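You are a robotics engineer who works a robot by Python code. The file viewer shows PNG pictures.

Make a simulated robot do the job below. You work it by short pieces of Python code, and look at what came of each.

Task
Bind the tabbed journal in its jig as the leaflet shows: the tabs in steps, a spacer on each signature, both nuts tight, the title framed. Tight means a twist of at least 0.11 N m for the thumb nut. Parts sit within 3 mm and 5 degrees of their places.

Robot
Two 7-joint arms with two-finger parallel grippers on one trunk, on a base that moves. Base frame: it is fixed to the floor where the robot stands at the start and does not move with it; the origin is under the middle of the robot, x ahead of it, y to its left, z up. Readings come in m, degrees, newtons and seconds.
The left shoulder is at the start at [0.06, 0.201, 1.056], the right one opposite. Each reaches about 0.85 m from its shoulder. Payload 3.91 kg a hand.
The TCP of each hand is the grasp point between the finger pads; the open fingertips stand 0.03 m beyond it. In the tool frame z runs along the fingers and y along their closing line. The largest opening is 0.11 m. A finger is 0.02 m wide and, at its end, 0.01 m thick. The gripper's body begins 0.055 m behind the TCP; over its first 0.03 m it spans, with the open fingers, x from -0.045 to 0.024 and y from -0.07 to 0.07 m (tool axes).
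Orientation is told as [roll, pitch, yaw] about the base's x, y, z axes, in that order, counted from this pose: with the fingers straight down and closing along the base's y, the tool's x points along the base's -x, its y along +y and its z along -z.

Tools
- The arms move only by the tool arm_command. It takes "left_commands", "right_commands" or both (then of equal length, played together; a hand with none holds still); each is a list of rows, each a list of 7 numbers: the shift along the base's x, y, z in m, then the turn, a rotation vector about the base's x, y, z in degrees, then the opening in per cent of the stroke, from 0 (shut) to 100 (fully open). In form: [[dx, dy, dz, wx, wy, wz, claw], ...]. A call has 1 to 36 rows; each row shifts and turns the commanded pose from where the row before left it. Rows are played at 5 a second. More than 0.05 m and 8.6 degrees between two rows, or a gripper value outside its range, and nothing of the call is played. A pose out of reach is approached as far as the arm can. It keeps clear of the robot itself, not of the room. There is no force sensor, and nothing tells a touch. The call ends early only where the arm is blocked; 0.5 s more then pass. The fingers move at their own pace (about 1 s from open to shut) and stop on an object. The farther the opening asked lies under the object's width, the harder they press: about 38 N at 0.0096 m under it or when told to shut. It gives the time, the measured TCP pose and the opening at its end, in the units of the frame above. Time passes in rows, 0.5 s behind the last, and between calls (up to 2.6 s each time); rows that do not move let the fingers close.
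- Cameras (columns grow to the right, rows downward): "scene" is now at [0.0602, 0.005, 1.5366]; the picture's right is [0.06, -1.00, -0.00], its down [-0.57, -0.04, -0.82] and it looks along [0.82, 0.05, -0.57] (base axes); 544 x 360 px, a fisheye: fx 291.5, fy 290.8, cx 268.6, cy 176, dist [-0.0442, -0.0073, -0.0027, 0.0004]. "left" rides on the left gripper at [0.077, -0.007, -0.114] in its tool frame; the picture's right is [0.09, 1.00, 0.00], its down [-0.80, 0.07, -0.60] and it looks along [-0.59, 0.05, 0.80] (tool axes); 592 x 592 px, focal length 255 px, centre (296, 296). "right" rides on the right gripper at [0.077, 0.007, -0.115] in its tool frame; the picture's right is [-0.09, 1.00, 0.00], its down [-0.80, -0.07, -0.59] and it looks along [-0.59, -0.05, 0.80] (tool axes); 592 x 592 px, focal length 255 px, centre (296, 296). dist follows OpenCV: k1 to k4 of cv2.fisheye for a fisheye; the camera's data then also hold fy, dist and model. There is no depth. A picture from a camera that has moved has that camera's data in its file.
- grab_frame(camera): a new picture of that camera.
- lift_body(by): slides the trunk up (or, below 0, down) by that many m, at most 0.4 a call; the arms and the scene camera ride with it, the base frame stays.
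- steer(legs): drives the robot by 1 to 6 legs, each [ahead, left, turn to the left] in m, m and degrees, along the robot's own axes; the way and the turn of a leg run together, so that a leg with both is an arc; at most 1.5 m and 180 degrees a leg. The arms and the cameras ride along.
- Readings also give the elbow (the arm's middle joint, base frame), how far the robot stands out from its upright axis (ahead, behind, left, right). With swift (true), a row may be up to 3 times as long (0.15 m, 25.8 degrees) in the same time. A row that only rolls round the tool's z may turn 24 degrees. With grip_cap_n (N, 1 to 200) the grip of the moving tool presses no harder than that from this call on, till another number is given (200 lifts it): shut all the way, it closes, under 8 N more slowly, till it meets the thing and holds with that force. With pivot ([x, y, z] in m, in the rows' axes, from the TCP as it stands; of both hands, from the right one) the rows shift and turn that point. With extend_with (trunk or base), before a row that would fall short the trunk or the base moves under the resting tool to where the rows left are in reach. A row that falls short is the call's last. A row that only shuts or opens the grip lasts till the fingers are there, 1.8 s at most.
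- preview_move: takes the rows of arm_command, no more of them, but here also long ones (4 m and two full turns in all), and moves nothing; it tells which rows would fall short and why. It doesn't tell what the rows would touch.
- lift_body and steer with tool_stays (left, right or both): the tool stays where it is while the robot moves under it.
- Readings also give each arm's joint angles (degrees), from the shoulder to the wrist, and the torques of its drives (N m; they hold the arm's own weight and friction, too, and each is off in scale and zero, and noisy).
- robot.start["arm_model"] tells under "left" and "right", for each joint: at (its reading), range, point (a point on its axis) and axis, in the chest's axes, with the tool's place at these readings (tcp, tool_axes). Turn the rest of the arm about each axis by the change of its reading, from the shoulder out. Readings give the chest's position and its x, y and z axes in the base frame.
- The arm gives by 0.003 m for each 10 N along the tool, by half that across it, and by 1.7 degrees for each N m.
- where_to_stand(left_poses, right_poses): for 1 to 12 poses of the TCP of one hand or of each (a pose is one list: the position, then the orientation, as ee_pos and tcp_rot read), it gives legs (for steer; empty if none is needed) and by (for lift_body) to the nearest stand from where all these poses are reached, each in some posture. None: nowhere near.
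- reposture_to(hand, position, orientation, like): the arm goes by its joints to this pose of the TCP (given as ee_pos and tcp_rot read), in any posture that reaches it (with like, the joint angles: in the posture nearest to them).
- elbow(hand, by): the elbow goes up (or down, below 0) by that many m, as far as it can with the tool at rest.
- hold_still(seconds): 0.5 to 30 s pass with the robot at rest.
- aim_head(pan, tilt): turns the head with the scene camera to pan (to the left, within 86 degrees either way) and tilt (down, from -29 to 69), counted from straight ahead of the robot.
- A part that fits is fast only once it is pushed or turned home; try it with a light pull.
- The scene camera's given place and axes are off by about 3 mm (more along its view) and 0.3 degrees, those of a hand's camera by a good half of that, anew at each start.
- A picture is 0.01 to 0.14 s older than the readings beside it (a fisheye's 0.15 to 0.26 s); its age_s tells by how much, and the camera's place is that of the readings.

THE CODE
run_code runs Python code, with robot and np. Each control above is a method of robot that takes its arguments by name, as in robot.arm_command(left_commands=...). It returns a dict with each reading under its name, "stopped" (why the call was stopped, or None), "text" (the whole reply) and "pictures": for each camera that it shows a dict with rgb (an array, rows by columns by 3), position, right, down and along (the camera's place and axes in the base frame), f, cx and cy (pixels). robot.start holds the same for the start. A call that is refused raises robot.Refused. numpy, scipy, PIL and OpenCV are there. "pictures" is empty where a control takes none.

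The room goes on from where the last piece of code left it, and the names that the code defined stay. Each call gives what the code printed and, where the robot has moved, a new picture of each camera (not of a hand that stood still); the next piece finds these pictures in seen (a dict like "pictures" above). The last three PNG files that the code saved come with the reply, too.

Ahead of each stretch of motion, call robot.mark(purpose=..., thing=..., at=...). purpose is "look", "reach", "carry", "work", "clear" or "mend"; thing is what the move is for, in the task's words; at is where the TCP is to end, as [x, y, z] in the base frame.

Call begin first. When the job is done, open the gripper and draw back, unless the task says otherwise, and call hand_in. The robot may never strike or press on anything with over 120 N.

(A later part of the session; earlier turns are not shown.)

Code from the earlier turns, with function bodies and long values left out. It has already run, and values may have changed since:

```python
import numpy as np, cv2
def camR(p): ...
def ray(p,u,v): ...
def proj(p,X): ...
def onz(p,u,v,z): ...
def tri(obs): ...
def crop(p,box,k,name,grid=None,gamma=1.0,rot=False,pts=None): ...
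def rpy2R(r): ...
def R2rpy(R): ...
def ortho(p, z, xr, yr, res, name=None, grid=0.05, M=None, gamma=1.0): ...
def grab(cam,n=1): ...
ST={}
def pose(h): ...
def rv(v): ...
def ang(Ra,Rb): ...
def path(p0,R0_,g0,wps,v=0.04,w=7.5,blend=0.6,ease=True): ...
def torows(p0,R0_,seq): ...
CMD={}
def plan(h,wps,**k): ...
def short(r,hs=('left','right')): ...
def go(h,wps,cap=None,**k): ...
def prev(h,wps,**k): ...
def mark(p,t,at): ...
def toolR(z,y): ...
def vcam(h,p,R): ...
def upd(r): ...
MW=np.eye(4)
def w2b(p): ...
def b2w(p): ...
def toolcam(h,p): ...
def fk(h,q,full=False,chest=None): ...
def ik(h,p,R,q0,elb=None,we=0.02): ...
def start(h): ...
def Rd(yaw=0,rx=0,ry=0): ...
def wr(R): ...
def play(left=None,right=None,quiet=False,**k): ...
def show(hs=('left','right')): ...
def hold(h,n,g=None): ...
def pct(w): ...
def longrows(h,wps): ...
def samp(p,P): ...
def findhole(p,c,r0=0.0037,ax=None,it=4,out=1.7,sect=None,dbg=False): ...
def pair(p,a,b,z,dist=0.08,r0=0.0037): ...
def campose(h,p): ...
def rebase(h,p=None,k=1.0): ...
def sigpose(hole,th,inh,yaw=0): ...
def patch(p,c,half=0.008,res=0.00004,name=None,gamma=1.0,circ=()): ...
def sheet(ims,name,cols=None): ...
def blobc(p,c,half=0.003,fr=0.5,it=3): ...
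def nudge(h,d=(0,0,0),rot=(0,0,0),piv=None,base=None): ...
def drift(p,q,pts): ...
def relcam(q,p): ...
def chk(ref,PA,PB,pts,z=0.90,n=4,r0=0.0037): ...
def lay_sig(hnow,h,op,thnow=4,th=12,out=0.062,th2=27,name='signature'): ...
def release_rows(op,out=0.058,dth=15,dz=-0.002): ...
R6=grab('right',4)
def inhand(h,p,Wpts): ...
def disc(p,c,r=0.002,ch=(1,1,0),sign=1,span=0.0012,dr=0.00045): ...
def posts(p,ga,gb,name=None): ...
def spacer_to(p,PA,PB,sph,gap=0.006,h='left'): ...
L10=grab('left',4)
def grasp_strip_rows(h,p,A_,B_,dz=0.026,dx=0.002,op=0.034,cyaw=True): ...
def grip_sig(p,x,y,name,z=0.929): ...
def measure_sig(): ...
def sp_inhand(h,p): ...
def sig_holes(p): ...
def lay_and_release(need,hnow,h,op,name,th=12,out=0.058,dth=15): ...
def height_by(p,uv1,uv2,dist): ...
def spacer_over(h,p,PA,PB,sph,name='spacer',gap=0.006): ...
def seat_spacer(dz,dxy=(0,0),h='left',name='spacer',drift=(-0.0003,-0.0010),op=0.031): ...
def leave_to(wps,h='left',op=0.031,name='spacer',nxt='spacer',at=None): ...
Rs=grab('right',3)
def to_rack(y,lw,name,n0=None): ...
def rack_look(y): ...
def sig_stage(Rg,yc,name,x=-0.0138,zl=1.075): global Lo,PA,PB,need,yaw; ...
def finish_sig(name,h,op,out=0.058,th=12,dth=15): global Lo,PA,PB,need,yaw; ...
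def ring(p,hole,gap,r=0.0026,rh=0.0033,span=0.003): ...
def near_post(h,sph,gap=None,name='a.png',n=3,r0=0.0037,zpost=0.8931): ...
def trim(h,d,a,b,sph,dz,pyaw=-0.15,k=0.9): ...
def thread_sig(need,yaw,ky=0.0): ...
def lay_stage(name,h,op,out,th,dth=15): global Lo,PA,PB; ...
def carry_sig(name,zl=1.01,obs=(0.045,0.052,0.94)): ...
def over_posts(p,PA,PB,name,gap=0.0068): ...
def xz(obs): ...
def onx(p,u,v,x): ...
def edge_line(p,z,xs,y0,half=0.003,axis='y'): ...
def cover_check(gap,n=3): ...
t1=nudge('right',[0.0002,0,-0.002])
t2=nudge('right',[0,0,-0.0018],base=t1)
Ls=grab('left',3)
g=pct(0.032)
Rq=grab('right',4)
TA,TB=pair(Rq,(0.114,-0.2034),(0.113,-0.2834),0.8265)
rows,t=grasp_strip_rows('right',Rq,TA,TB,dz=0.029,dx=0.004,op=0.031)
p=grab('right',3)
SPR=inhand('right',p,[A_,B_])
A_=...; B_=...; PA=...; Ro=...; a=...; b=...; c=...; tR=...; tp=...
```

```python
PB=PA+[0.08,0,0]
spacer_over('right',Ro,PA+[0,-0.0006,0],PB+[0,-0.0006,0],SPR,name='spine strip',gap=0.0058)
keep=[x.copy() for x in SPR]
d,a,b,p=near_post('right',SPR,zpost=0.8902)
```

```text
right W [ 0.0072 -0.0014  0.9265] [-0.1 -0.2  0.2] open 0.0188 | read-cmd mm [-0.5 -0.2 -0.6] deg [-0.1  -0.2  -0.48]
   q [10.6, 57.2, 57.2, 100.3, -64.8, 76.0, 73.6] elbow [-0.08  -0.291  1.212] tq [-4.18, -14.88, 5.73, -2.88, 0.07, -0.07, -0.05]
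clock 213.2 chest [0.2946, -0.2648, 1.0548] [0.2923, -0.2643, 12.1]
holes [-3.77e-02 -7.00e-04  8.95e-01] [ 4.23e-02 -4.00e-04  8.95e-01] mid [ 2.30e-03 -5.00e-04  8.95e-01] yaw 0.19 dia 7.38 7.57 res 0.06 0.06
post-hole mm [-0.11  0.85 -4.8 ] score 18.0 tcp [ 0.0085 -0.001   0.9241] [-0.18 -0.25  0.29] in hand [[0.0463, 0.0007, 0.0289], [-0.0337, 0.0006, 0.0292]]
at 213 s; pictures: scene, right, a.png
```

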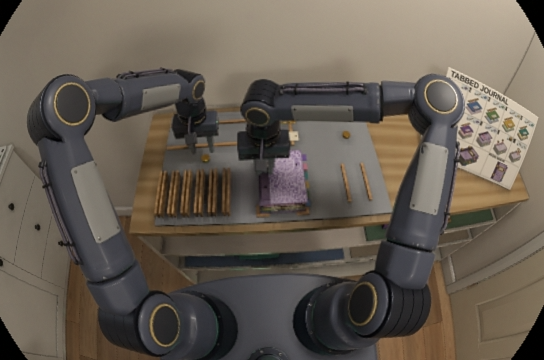

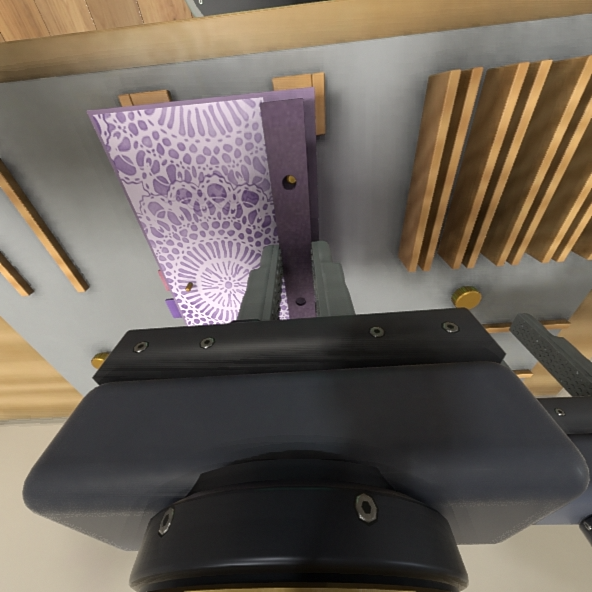

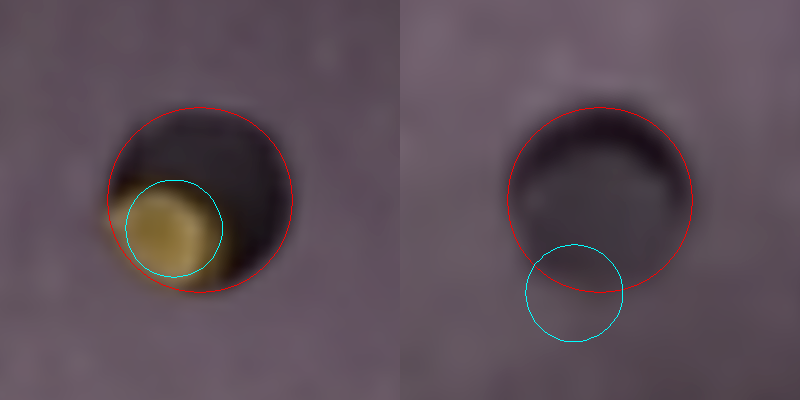

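```python
def strip_check(gap):
    p=grab('right',3); tp,tR=campose('right',p); a,b=[b2w(tp+tR@x) for x in keep]; print(np.round(a,4),wr(tR))
    sheet([patch(p,w2b(x),circ=[(w2b(x),0.0037,'red'),(w2b(x-[0,0,gap]),0.002,'cyan')],gamma=0.7) for x in (a,b)],'a.png',2)
t1=nudge('right',[-0.0004,0.0010,-0.001],[0,0.2,-0.1],keep[0]); t2=nudge('right',[0,0,-0.0025],base=t1); t3=nudge('right',[0,0,-0.0035],base=t2)
r=play(right=torows(*CMD['right'],[(*t1,0),(*t2,0),(*t3,0)]))
strip_check(-0.002)
```

```text
right W [ 6.400e-03 -7.000e-04  9.212e-01] [0.  0.3 0.1] open 0.0188 | read-cmd mm [-1.  -0.4  1.3] deg [-0.    0.1  -0.48]
   q [10.5, 57.8, 56.6, 100.5, -64.9, 75.5, 73.8] elbow [-0.079 -0.29   1.207] tq [-5.11, -14.51, 5.28, -1.75, 0.38, 0.0, 0.02]
clock 214.3 chest [0.2948, -0.2648, 1.0548] [0.2923, -0.2643, 12.1]
[-3.970e-02  6.000e-04  8.902e-01] [-0.08  0.29  0.18]
at 214 s; pictures: scene, right, a.png
```

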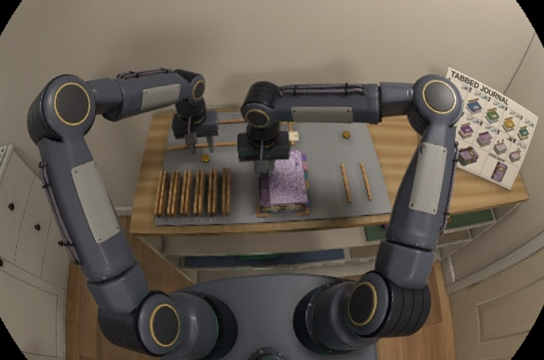

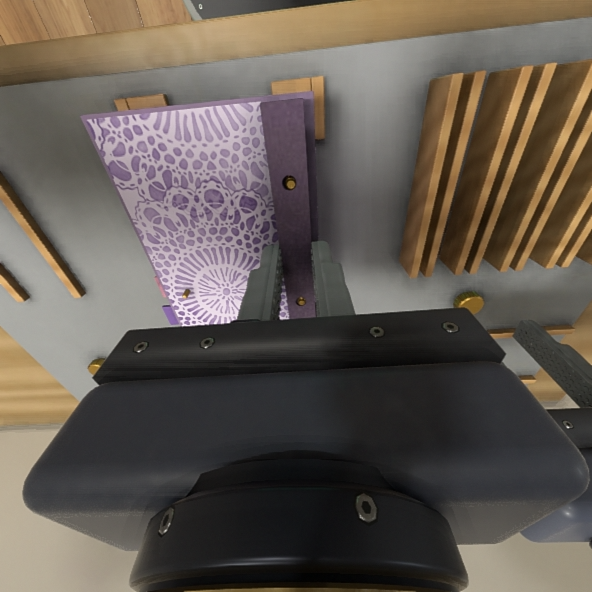

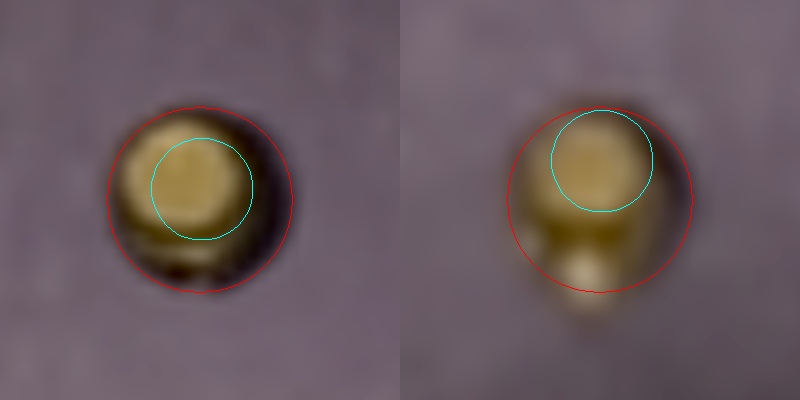

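```python
t1=nudge('right',[0.0007,0.0005,0.0002])
r=play(right=torows(*CMD['right'],[(*t1,0)]))
strip_check(-0.001)
```

```text
right W [0.007  0.001  0.9207] [-0.1  0.3  0.2] open 0.0188 | read-cmd mm [-1.1  0.8  0.6] deg [-0.1   0.1  -0.38]
   q [10.5, 57.9, 56.5, 100.4, -64.9, 75.4, 73.8] elbow [-0.077 -0.29   1.204] tq [-4.69, -14.2, 5.49, -2.81, 0.31, 0.07, -0.04]
clock 214.8 chest [0.2947, -0.2648, 1.0548] [0.2924, -0.2643, 12.1]
[-4.010e-02 -3.000e-04  8.892e-01] [-0.14  0.33  0.3 ]
at 215 s; pictures: scene, a.png
```

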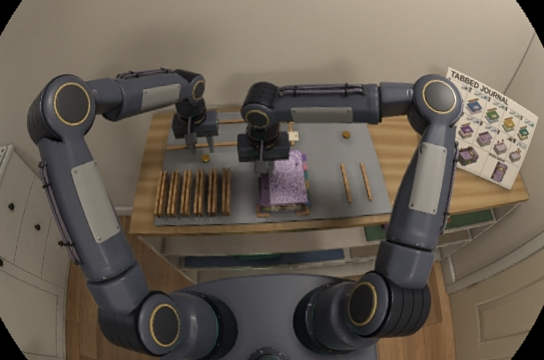

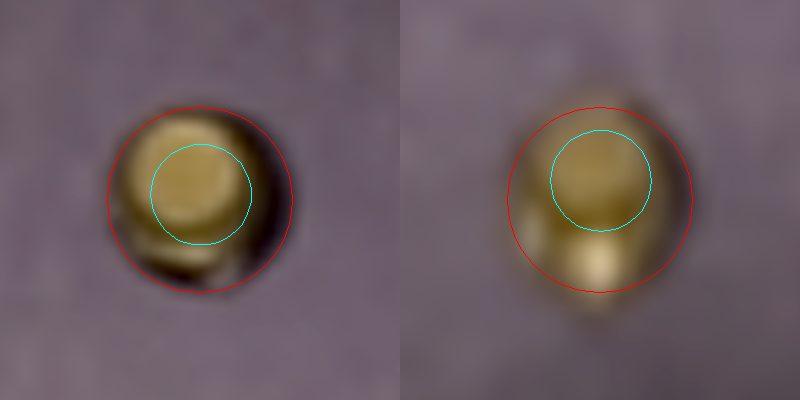

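```python
t1=nudge('right',[0.0007,0.0004,-0.0008])
r=play(right=torows(*CMD['right'],[(*t1,0)]))
strip_check(-0.002)
```

```text
right W [0.0071 0.0011 0.9203] [-0.1  0.3  0.3] open 0.0188 | read-cmd mm [-1.6  0.5  1. ] deg [-0.1   0.1  -0.28]
   q [10.3, 58.1, 56.4, 100.1, -64.9, 75.4, 73.7] elbow [-0.078 -0.289  1.205] tq [-4.86, -14.59, 5.33, -2.77, 0.03, 0.1, -0.03]
clock 215.2 chest [0.2947, -0.2648, 1.0548] [0.2923, -0.2643, 12.1]
[-0.0387  0.002   0.8886] [-0.11  0.4   0.28]
at 215 s; pictures: scene, a.png
```

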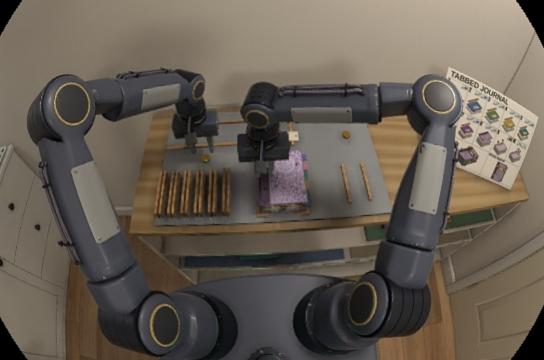

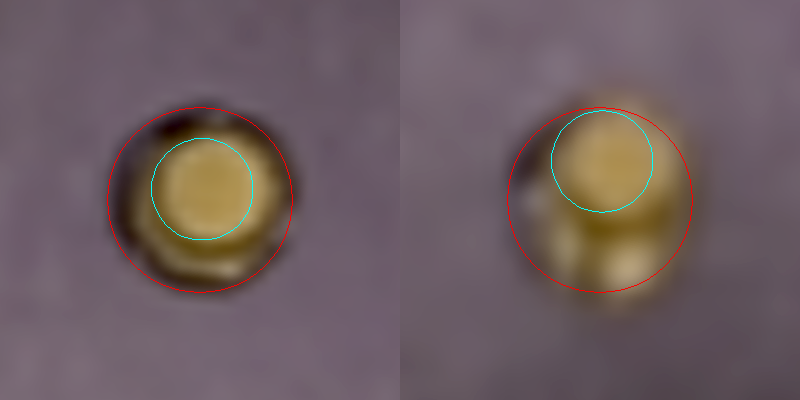

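```python
t1=nudge('right',[0,-0.0001,-0.002],[0,0,-0.2],keep[0]); t2=nudge('right',[0,0,-0.004],base=t1)
r=play(right=torows(*CMD['right'],[(*t1,0),(*t2,0)]))
strip_check(-0.0075)
Ls=grab('left',3); crop(Ls,(0,140,80,240),8,'c.png',grid=10,gamma=0.7)
```

```text
right W [0.0083 0.0015 0.915 ] [0.  0.3 0.3] open 0.0188 | read-cmd mm [-0.4  1.2  1.7] deg [-0.    0.1  -0.08]
   q [10.9, 59.3, 56.6, 100.5, -66.3, 75.3, 74.3] elbow [-0.072 -0.29   1.199] tq [-4.98, -14.82, 5.51, -2.3, -0.02, -0.06, 0.05]
clock 216.0 chest [0.2945, -0.2635, 1.0557] [0.2923, -0.2643, 12.1]
[-3.810e-02  3.000e-04  8.833e-01] [-0.02  0.38  0.23]
at 216 s; pictures: scene, right, a.png, c.png
```

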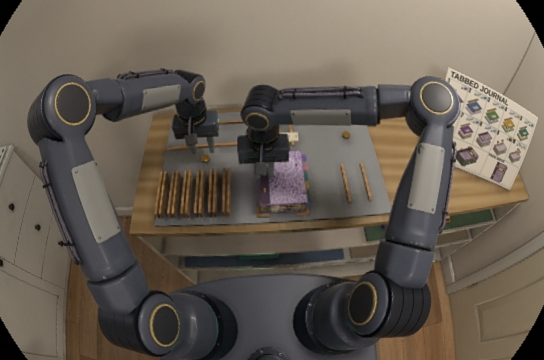

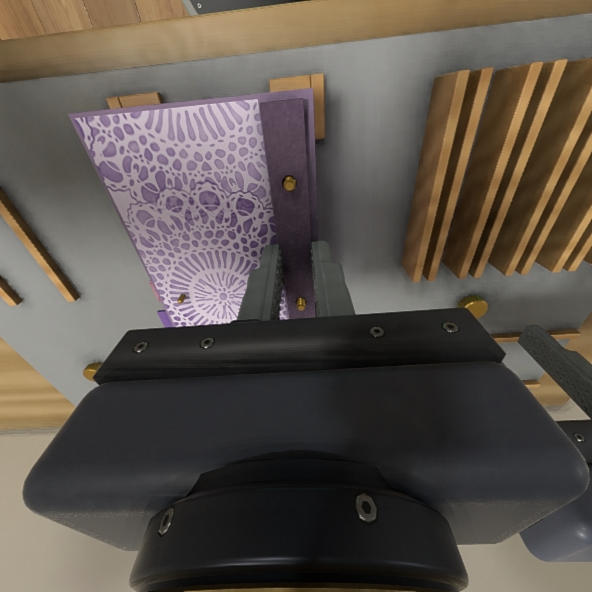

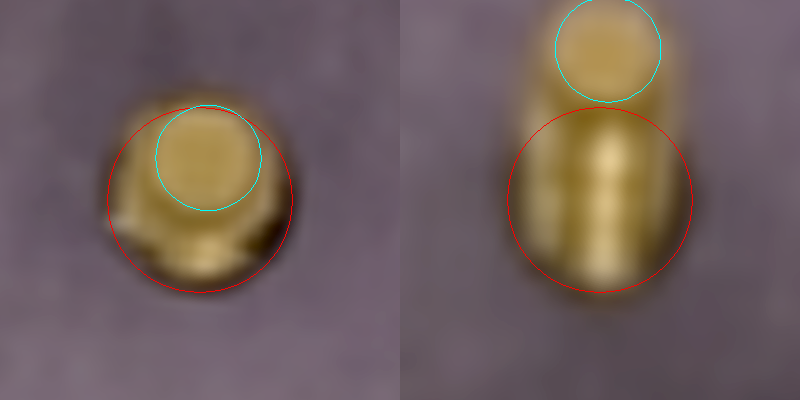

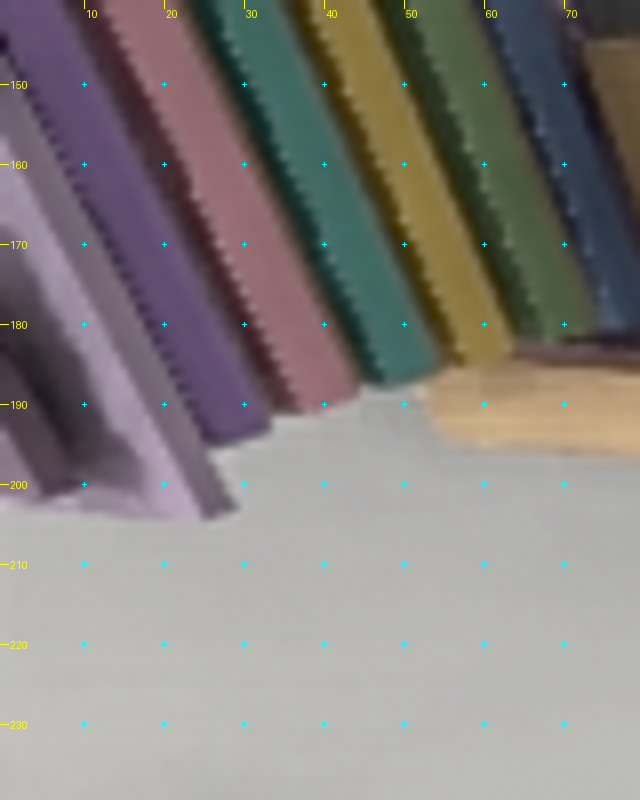

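```python
c=b2w(CMD['right'][0]); g=pct(0.04)
mark('clear','spine strip',w2b([c[0],c[1],0.945])); play(right=hold('right',1,pct(0.030)),quiet=True)
p=grab('right',3); strip_check(-0.0095)
Ls=grab('left',4)
sheet([crop(Ls,(0,140,80,240),6,None,grid=10,gamma=0.7),crop(Rs,(300,190,380,290),6,None,grid=10,gamma=0.7),crop(Ls,(260,185,340,285),6,None,grid=10,gamma=0.7)],'b.png')
sheet([crop(R6,(325,205,365,245),12,None,grid=10,gamma=0.6),crop(Rs,(315,205,355,245),12,None,grid=10,gamma=0.6),crop(L10,(0,365,40,405),12,None,grid=10,gamma=0.6)],'c.png')
```

```text
[-3.890e-02  8.000e-04  8.833e-01] [-0.08  0.38 -0.22]
at 217 s; pictures: scene, right, a.png, b.png, c.png
```

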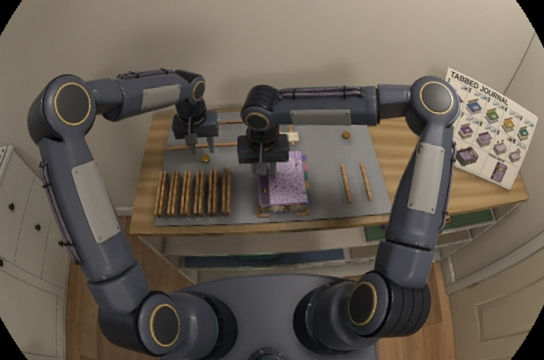

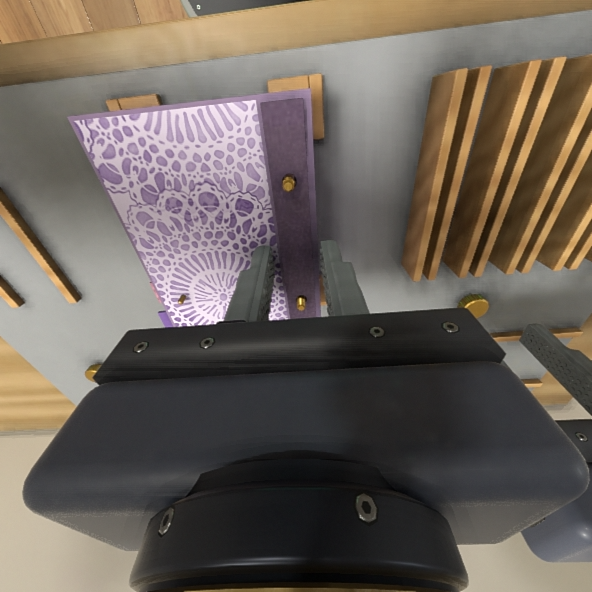

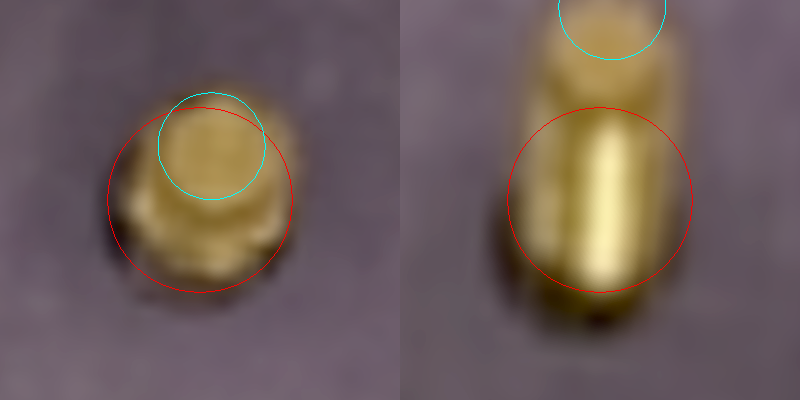

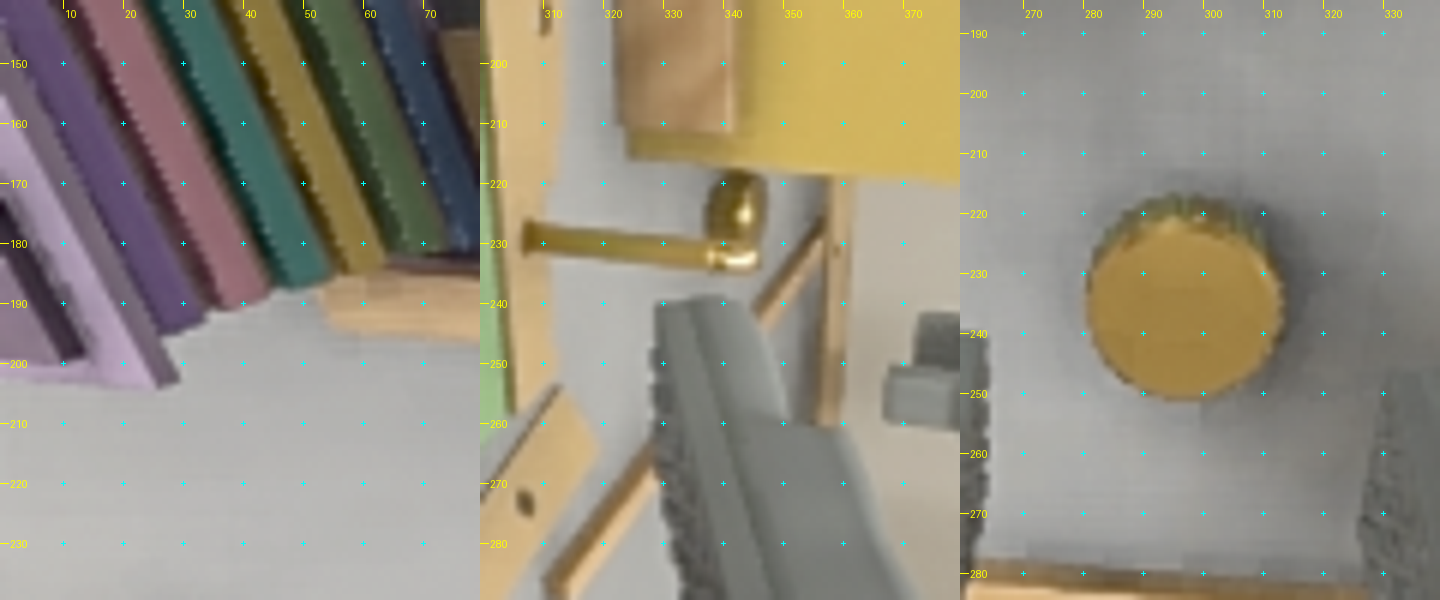

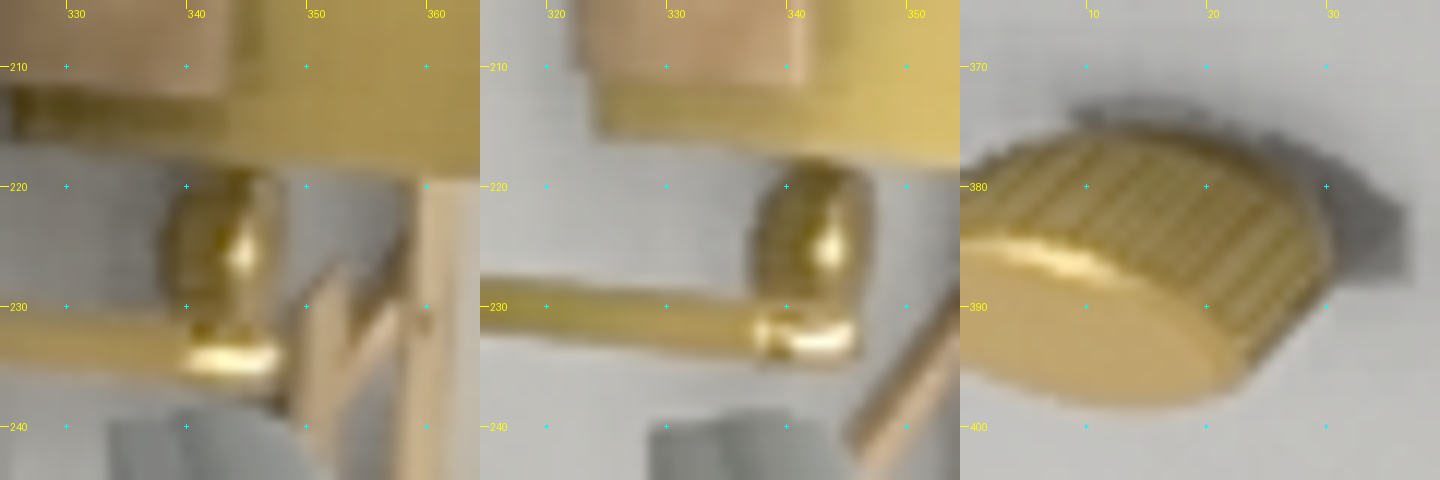

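```python
import inspect
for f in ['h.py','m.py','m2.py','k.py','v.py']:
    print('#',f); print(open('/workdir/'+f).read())
```

```text
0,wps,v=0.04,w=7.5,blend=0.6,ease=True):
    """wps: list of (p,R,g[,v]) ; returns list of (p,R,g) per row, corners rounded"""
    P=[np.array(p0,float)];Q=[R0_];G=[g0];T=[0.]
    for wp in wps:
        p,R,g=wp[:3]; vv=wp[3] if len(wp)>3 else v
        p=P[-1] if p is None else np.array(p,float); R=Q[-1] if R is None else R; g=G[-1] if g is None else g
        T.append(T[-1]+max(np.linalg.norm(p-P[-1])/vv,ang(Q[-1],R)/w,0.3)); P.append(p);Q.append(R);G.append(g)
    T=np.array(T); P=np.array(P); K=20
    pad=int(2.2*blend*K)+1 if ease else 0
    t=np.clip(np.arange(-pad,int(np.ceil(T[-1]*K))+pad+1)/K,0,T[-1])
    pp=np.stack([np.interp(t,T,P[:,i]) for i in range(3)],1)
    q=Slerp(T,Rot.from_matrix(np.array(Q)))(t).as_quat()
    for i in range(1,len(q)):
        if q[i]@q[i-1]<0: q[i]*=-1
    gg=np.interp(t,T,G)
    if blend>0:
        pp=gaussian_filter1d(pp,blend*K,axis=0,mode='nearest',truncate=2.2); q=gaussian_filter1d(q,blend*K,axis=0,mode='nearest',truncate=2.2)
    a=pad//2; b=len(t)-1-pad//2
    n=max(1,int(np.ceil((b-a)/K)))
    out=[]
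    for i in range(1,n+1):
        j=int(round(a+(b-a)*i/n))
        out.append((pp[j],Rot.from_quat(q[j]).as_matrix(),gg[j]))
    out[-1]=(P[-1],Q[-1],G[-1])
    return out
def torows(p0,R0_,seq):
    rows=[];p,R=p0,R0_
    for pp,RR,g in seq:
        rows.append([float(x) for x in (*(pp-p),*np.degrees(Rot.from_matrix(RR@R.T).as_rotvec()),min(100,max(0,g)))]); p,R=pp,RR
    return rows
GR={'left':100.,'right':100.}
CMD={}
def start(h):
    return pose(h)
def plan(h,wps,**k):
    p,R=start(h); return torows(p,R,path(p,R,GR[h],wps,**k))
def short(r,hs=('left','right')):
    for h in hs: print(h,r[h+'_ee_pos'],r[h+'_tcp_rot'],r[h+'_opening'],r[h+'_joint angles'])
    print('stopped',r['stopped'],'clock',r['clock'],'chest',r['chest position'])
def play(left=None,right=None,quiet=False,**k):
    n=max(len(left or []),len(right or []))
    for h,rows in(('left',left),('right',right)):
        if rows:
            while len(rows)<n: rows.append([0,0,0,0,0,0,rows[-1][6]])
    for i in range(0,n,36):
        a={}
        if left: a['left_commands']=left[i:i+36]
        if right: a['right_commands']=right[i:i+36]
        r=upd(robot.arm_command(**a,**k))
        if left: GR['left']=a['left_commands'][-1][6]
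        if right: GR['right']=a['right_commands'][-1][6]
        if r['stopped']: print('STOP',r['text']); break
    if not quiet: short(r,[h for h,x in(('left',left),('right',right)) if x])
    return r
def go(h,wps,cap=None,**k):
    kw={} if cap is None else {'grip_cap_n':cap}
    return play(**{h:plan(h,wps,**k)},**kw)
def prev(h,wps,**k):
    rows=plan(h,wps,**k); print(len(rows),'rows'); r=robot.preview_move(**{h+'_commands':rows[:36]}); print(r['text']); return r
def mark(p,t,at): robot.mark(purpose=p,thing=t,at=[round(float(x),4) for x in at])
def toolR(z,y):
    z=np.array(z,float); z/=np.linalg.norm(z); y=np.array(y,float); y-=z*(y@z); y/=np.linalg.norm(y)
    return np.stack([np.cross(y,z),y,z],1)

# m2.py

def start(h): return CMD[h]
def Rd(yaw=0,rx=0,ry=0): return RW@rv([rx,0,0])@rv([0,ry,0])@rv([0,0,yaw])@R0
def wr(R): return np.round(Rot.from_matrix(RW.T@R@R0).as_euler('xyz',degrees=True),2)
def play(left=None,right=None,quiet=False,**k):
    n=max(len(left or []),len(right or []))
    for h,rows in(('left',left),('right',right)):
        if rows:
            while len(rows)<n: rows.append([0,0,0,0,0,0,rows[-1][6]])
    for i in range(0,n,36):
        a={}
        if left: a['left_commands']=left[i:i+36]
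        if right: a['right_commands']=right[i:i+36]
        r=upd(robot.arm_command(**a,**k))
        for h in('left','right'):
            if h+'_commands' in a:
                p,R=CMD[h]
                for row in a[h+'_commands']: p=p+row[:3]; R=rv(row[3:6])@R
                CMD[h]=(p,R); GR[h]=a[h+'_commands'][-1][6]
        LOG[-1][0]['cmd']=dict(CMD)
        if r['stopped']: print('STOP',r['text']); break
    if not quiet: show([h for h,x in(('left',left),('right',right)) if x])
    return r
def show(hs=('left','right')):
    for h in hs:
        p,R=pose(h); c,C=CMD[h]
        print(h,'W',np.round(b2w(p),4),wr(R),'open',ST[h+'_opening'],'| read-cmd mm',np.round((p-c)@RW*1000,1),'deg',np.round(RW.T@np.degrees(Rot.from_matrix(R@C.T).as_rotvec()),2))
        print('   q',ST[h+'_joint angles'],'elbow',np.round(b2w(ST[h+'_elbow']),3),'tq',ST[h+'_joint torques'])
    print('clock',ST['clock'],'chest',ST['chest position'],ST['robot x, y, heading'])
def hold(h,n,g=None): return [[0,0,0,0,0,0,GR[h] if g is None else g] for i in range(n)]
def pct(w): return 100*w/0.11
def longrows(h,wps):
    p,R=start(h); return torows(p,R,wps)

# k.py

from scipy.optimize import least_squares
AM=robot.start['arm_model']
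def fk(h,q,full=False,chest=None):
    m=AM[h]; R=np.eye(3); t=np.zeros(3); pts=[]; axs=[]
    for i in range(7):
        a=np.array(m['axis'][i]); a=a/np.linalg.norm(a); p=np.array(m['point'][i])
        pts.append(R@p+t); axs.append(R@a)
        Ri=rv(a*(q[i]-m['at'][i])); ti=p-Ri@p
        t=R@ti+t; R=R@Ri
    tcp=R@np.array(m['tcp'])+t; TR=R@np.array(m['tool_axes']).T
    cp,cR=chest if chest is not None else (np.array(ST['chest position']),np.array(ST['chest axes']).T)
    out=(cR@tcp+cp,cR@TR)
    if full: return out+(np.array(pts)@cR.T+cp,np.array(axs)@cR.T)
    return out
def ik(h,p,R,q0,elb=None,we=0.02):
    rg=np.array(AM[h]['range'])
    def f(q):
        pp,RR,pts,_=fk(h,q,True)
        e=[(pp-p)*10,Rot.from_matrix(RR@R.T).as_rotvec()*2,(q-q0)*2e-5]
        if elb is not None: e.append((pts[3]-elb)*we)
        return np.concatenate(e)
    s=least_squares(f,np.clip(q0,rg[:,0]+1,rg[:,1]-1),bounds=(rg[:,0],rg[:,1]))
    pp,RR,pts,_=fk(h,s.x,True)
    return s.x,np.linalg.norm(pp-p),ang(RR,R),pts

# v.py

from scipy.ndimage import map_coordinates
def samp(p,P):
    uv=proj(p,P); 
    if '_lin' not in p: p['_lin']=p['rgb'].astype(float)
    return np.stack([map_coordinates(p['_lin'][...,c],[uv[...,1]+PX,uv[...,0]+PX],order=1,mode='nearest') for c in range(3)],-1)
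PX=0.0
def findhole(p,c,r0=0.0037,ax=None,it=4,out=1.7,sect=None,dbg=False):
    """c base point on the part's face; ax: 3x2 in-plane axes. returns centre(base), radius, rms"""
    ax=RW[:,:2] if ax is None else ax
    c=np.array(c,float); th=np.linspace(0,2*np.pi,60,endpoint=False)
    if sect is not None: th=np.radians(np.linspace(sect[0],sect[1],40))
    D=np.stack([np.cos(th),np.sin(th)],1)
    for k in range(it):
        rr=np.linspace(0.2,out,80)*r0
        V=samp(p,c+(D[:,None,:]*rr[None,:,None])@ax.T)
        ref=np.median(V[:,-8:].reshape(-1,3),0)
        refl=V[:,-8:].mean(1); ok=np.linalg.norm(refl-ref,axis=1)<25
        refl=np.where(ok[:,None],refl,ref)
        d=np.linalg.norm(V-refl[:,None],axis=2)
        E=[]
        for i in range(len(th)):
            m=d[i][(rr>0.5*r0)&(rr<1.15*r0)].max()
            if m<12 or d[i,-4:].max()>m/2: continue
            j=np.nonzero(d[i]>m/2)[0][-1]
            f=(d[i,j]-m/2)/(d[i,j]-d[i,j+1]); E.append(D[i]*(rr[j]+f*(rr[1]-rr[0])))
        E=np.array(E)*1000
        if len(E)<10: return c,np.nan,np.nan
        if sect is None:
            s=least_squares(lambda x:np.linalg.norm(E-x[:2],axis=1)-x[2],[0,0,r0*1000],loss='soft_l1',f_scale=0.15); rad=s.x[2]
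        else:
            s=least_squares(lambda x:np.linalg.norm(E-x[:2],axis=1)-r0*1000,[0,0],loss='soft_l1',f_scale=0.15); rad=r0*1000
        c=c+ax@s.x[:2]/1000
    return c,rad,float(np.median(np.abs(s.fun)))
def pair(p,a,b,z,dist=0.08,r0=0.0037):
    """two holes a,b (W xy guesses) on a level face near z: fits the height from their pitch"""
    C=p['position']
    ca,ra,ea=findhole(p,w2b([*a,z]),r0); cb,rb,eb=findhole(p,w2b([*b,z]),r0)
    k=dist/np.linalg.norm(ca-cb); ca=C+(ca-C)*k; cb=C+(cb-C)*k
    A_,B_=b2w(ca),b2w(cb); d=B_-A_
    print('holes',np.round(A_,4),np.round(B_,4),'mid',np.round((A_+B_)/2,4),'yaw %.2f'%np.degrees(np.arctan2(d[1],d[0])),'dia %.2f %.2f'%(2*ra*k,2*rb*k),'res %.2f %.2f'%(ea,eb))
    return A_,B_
at 217 s; pictures: none, as the robot has not moved
```

```python
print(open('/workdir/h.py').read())
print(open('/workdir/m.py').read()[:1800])
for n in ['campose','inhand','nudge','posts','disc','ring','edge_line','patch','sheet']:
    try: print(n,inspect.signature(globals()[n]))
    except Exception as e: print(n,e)
pl=grab('left','cl'); pr=grab('right','cr'); ps=grab('scene','cs')
show()
```

```text
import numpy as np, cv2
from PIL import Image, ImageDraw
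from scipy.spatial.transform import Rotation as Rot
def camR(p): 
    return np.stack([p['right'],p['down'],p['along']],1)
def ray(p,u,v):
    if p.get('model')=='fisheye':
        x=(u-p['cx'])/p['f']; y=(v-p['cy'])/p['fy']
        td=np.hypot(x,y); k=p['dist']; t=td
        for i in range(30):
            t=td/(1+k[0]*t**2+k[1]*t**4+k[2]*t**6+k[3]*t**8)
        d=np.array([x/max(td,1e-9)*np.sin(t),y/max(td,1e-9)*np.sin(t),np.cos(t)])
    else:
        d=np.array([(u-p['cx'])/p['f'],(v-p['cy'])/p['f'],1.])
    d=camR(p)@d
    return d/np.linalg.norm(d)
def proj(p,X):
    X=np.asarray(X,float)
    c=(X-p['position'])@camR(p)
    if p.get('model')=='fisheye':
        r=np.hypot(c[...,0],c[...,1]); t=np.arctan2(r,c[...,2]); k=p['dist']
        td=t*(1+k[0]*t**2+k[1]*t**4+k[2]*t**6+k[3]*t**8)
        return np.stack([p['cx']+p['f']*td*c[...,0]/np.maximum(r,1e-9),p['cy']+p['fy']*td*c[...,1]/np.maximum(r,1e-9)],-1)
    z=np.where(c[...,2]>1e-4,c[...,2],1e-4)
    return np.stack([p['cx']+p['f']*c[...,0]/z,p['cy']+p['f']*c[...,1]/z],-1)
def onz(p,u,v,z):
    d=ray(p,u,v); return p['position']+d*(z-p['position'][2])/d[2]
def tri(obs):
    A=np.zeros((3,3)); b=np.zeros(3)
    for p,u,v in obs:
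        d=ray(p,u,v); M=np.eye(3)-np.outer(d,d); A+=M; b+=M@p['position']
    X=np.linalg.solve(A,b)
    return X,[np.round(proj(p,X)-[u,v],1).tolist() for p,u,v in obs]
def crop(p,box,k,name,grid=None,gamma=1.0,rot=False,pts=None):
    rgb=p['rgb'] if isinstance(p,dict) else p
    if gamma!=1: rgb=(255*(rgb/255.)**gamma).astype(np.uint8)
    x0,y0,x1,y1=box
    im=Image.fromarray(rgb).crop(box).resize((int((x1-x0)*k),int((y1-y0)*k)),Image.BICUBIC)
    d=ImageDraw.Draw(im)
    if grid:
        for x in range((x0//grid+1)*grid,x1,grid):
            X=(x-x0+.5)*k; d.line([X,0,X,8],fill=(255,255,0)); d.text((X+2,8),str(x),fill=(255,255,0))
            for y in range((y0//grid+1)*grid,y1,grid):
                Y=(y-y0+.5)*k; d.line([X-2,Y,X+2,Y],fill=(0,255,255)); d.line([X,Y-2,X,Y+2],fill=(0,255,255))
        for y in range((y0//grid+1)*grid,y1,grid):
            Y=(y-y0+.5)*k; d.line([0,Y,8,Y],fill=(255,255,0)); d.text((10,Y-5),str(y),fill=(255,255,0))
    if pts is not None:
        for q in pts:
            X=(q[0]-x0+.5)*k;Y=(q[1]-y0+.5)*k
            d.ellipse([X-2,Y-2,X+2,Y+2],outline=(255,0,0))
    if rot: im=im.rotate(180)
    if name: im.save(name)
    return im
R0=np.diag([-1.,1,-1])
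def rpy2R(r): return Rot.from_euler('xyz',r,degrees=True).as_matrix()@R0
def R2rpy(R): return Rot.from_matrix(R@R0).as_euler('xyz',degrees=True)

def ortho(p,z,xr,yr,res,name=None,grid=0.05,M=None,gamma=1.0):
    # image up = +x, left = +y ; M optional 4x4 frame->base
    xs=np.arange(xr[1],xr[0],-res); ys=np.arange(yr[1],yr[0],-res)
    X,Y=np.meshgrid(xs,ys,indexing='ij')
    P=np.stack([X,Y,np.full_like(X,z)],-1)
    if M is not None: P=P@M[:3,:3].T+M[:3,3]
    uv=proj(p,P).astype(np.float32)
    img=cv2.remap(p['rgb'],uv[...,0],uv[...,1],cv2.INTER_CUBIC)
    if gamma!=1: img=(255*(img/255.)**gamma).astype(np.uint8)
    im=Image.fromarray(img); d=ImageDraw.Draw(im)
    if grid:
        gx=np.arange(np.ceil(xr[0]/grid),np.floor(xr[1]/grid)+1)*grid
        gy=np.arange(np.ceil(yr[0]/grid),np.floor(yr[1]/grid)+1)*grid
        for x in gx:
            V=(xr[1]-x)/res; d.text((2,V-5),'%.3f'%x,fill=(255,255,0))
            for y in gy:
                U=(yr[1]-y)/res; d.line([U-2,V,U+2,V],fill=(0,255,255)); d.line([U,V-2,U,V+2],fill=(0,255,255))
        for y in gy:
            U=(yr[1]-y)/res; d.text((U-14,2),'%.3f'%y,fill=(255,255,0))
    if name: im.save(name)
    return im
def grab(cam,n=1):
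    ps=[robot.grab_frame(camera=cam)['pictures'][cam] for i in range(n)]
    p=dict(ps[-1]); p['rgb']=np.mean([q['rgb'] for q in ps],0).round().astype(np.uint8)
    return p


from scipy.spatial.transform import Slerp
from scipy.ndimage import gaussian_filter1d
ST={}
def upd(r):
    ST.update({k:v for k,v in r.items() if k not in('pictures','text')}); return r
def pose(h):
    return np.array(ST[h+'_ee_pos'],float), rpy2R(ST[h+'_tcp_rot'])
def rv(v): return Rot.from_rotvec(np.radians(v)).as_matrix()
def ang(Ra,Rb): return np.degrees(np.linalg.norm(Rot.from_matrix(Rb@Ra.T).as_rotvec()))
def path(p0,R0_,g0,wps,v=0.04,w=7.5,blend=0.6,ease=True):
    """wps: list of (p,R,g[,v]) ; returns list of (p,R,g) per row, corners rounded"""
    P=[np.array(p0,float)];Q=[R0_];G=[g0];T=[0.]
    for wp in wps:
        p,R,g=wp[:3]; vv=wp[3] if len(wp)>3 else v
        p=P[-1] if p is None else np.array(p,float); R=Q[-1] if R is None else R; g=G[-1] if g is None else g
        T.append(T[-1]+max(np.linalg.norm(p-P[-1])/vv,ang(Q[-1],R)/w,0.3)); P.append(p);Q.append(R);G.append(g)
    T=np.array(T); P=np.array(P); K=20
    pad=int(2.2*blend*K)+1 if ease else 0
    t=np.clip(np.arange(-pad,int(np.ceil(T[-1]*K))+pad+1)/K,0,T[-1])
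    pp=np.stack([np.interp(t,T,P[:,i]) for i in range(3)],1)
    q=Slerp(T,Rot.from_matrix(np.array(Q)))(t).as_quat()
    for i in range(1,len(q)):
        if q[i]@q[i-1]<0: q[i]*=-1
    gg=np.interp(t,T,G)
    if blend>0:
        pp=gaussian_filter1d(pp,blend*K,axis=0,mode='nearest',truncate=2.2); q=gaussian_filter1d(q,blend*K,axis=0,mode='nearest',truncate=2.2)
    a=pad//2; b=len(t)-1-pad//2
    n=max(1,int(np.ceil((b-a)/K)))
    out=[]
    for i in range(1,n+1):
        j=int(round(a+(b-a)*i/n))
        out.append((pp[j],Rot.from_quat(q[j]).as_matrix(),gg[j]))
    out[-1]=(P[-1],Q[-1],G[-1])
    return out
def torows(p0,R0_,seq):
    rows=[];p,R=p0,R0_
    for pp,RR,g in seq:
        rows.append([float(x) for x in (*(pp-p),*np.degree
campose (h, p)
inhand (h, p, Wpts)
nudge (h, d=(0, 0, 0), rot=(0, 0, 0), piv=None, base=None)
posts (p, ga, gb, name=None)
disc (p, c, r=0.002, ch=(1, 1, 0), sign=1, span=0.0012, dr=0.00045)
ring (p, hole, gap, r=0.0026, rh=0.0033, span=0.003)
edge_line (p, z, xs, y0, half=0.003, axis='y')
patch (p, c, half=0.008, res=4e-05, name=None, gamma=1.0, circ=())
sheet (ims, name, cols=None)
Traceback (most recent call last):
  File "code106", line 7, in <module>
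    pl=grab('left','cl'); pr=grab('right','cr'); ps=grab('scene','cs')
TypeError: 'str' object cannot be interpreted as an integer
at 217 s; pictures: none, as the robot has not moved
```

```python
pl=grab('left',6); pr=grab('right',6); ps=grab('scene',6)
show()
crop(pl,(0,0,592,592),2,'/workdir/a.png',grid=50)
crop(pr,(0,0,592,592),2,'/workdir/b.png',grid=50)
crop(ps,(100,60,450,300),4,'/workdir/c.png',grid=50)
```

```text
left W [0.1003 0.1647 0.9071] [0.2 0.  0.1] open 0.0402 | read-cmd mm [-0.4 -0.1  2.1] deg [0.2 0.  0.1]
   q [-4.4, 45.2, 7.9, 87.0, -31.5, 56.0, 29.0] elbow [-0.129  0.286  1.289] tq [-6.53, -14.16, 4.44, -3.62, -0.04, 0.22, 0.01]
right W [0.0083 0.0018 0.9151] [-0.1  0.5 -0.3] open 0.0298 | read-cmd mm [-0.5  1.5  1.8] deg [-0.1   0.3  -0.68]
   q [10.8, 59.2, 56.5, 100.4, -66.2, 75.3, 74.8] elbow [-0.076 -0.29   1.199] tq [-4.59, -15.2, 5.8, -2.46, 0.06, 0.04, -0.01]
clock 216.8 chest [0.2945, -0.2635, 1.0557] [0.2923, -0.2643, 12.1]
at 217 s; pictures: a.png, b.png, c.png
```

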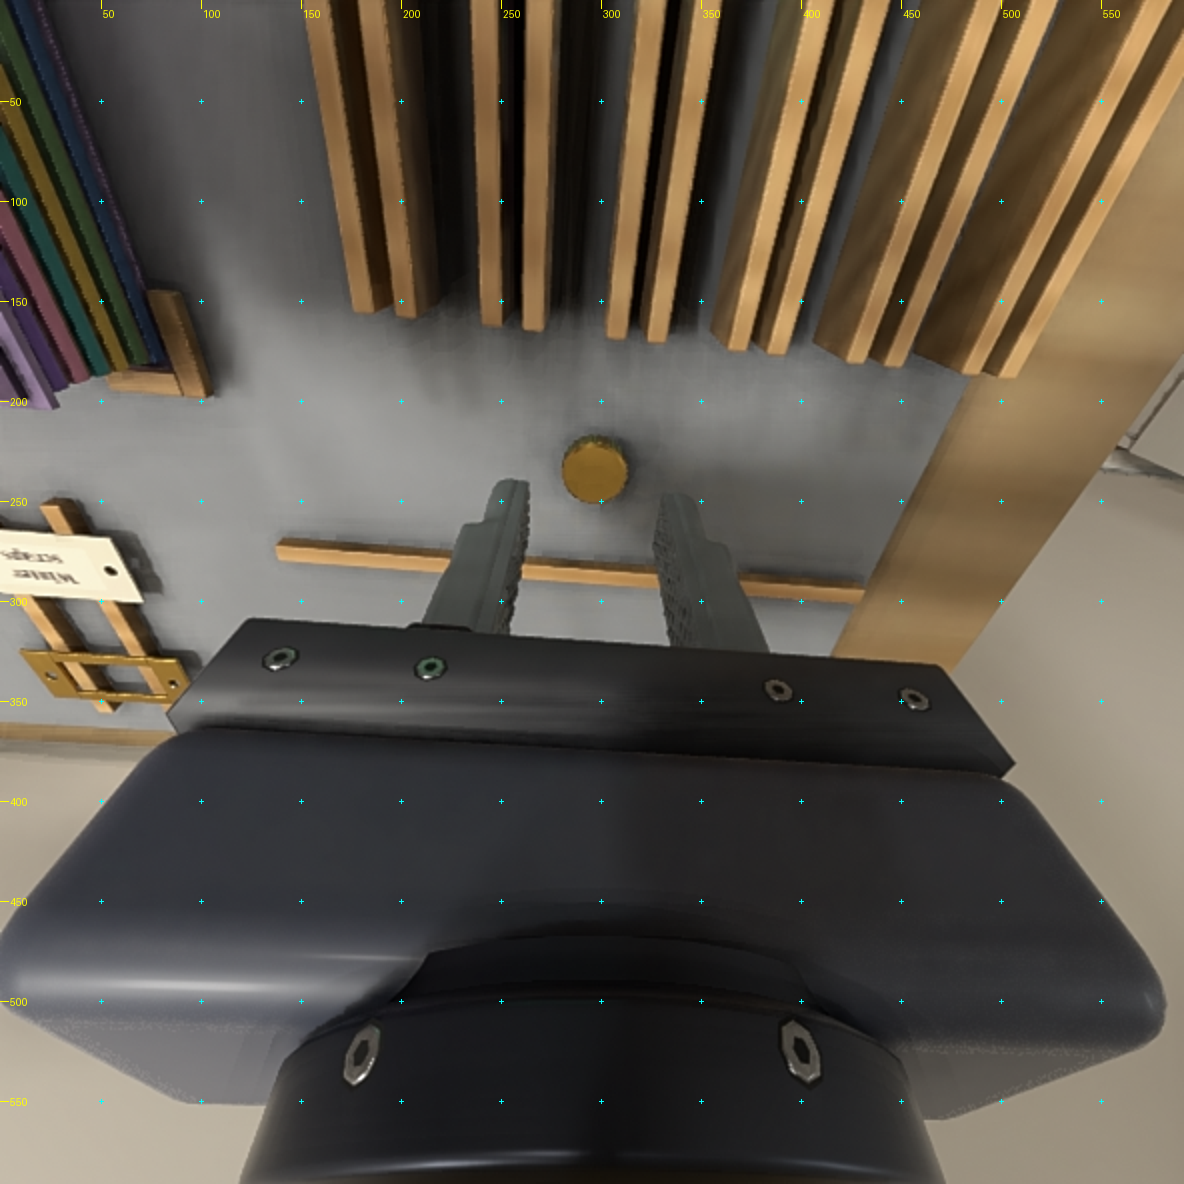

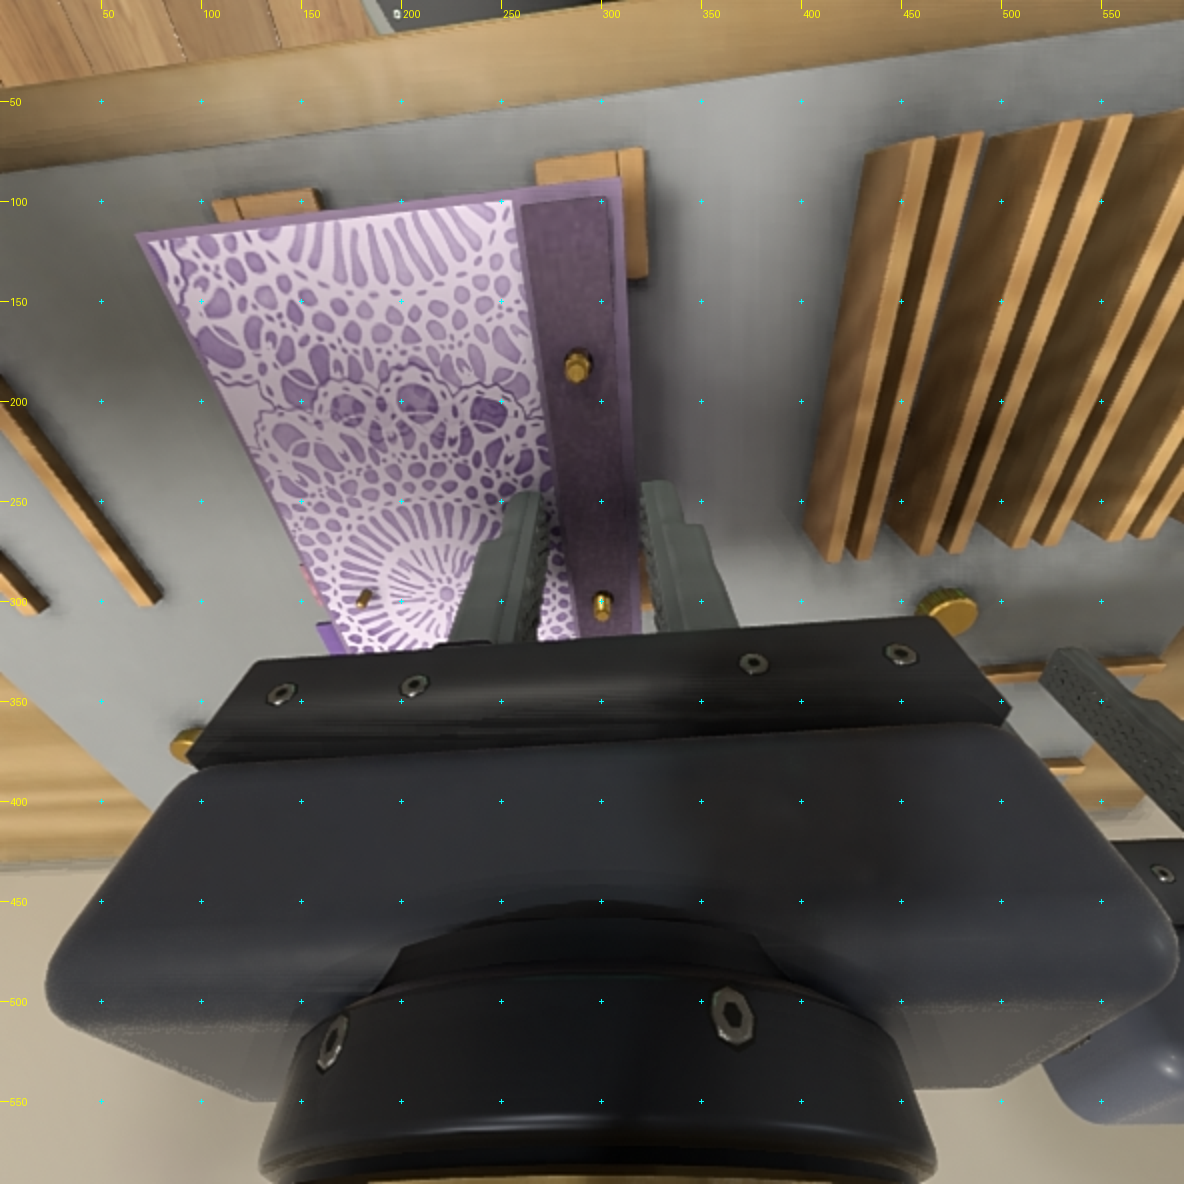

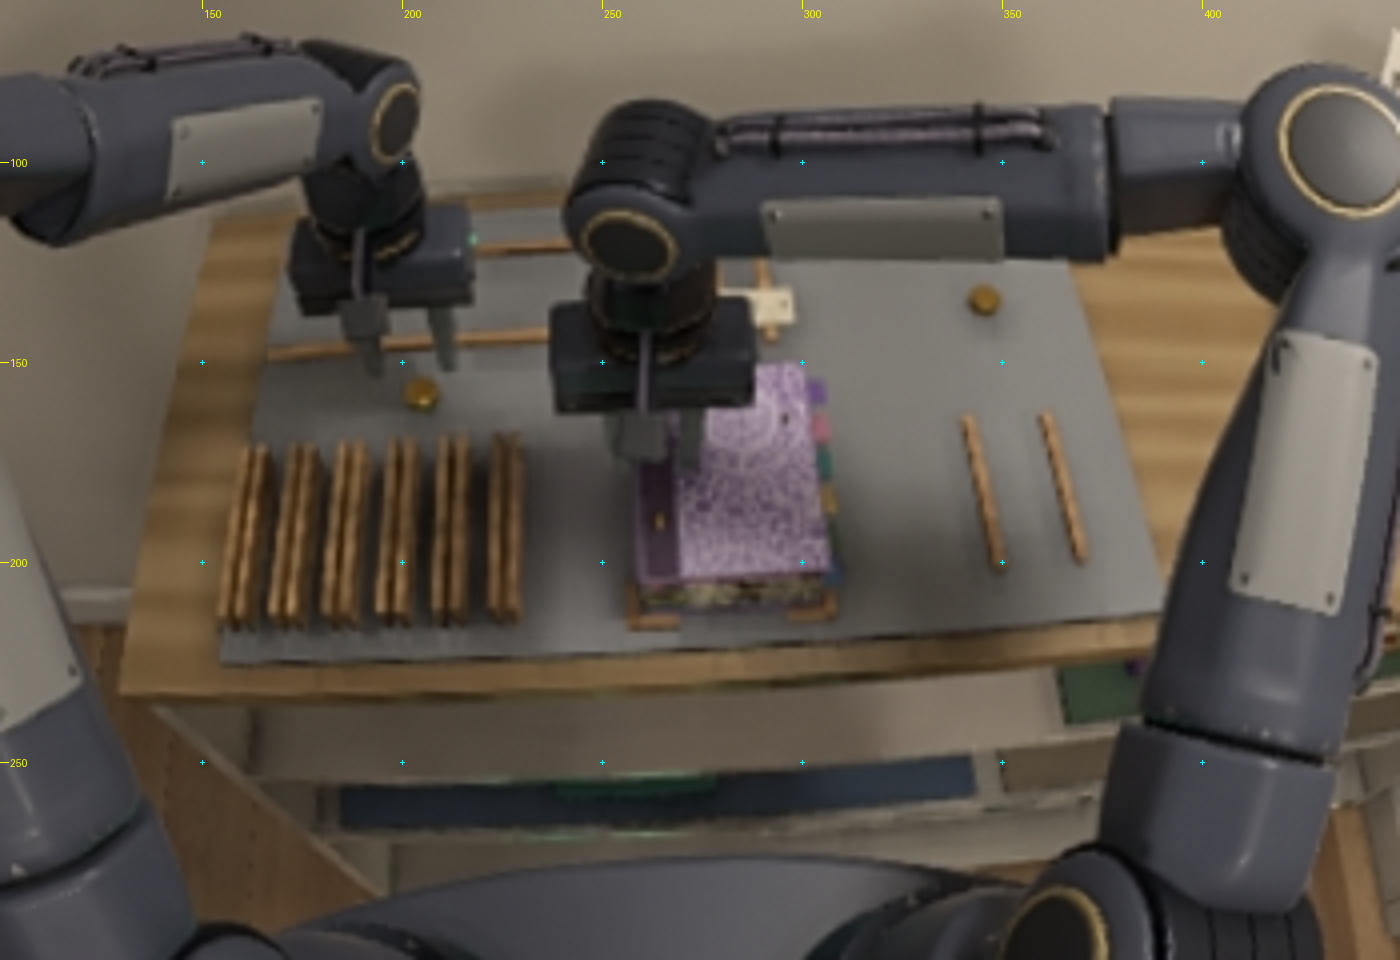

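```python
import os,glob
print(sorted(glob.glob('/workdir/*'),key=os.path.getmtime)[:200])
pr=grab('right',16); pl=grab('left',16)
a=crop(pr,(272,166,304,198),18,None,grid=5,gamma=0.8); b=crop(pr,(285,287,317,319),18,None,grid=5,gamma=0.8); c=crop(pl,(273,210,321,258),12,None,grid=10,gamma=0.8); d=crop(pr,(450,285,498,333),12,None,grid=10,gamma=0.8)
sheet([a,b,c,d],'/workdir/a.png',2)
```

```text
['/workdir/pics', '/workdir/runs', '/workdir/h.py', '/workdir/m.py', '/workdir/k.py', '/workdir/m2.py', '/workdir/v.py', '/workdir/a.png', '/workdir/b.png', '/workdir/c.png']
at 217 s; pictures: a.png
```

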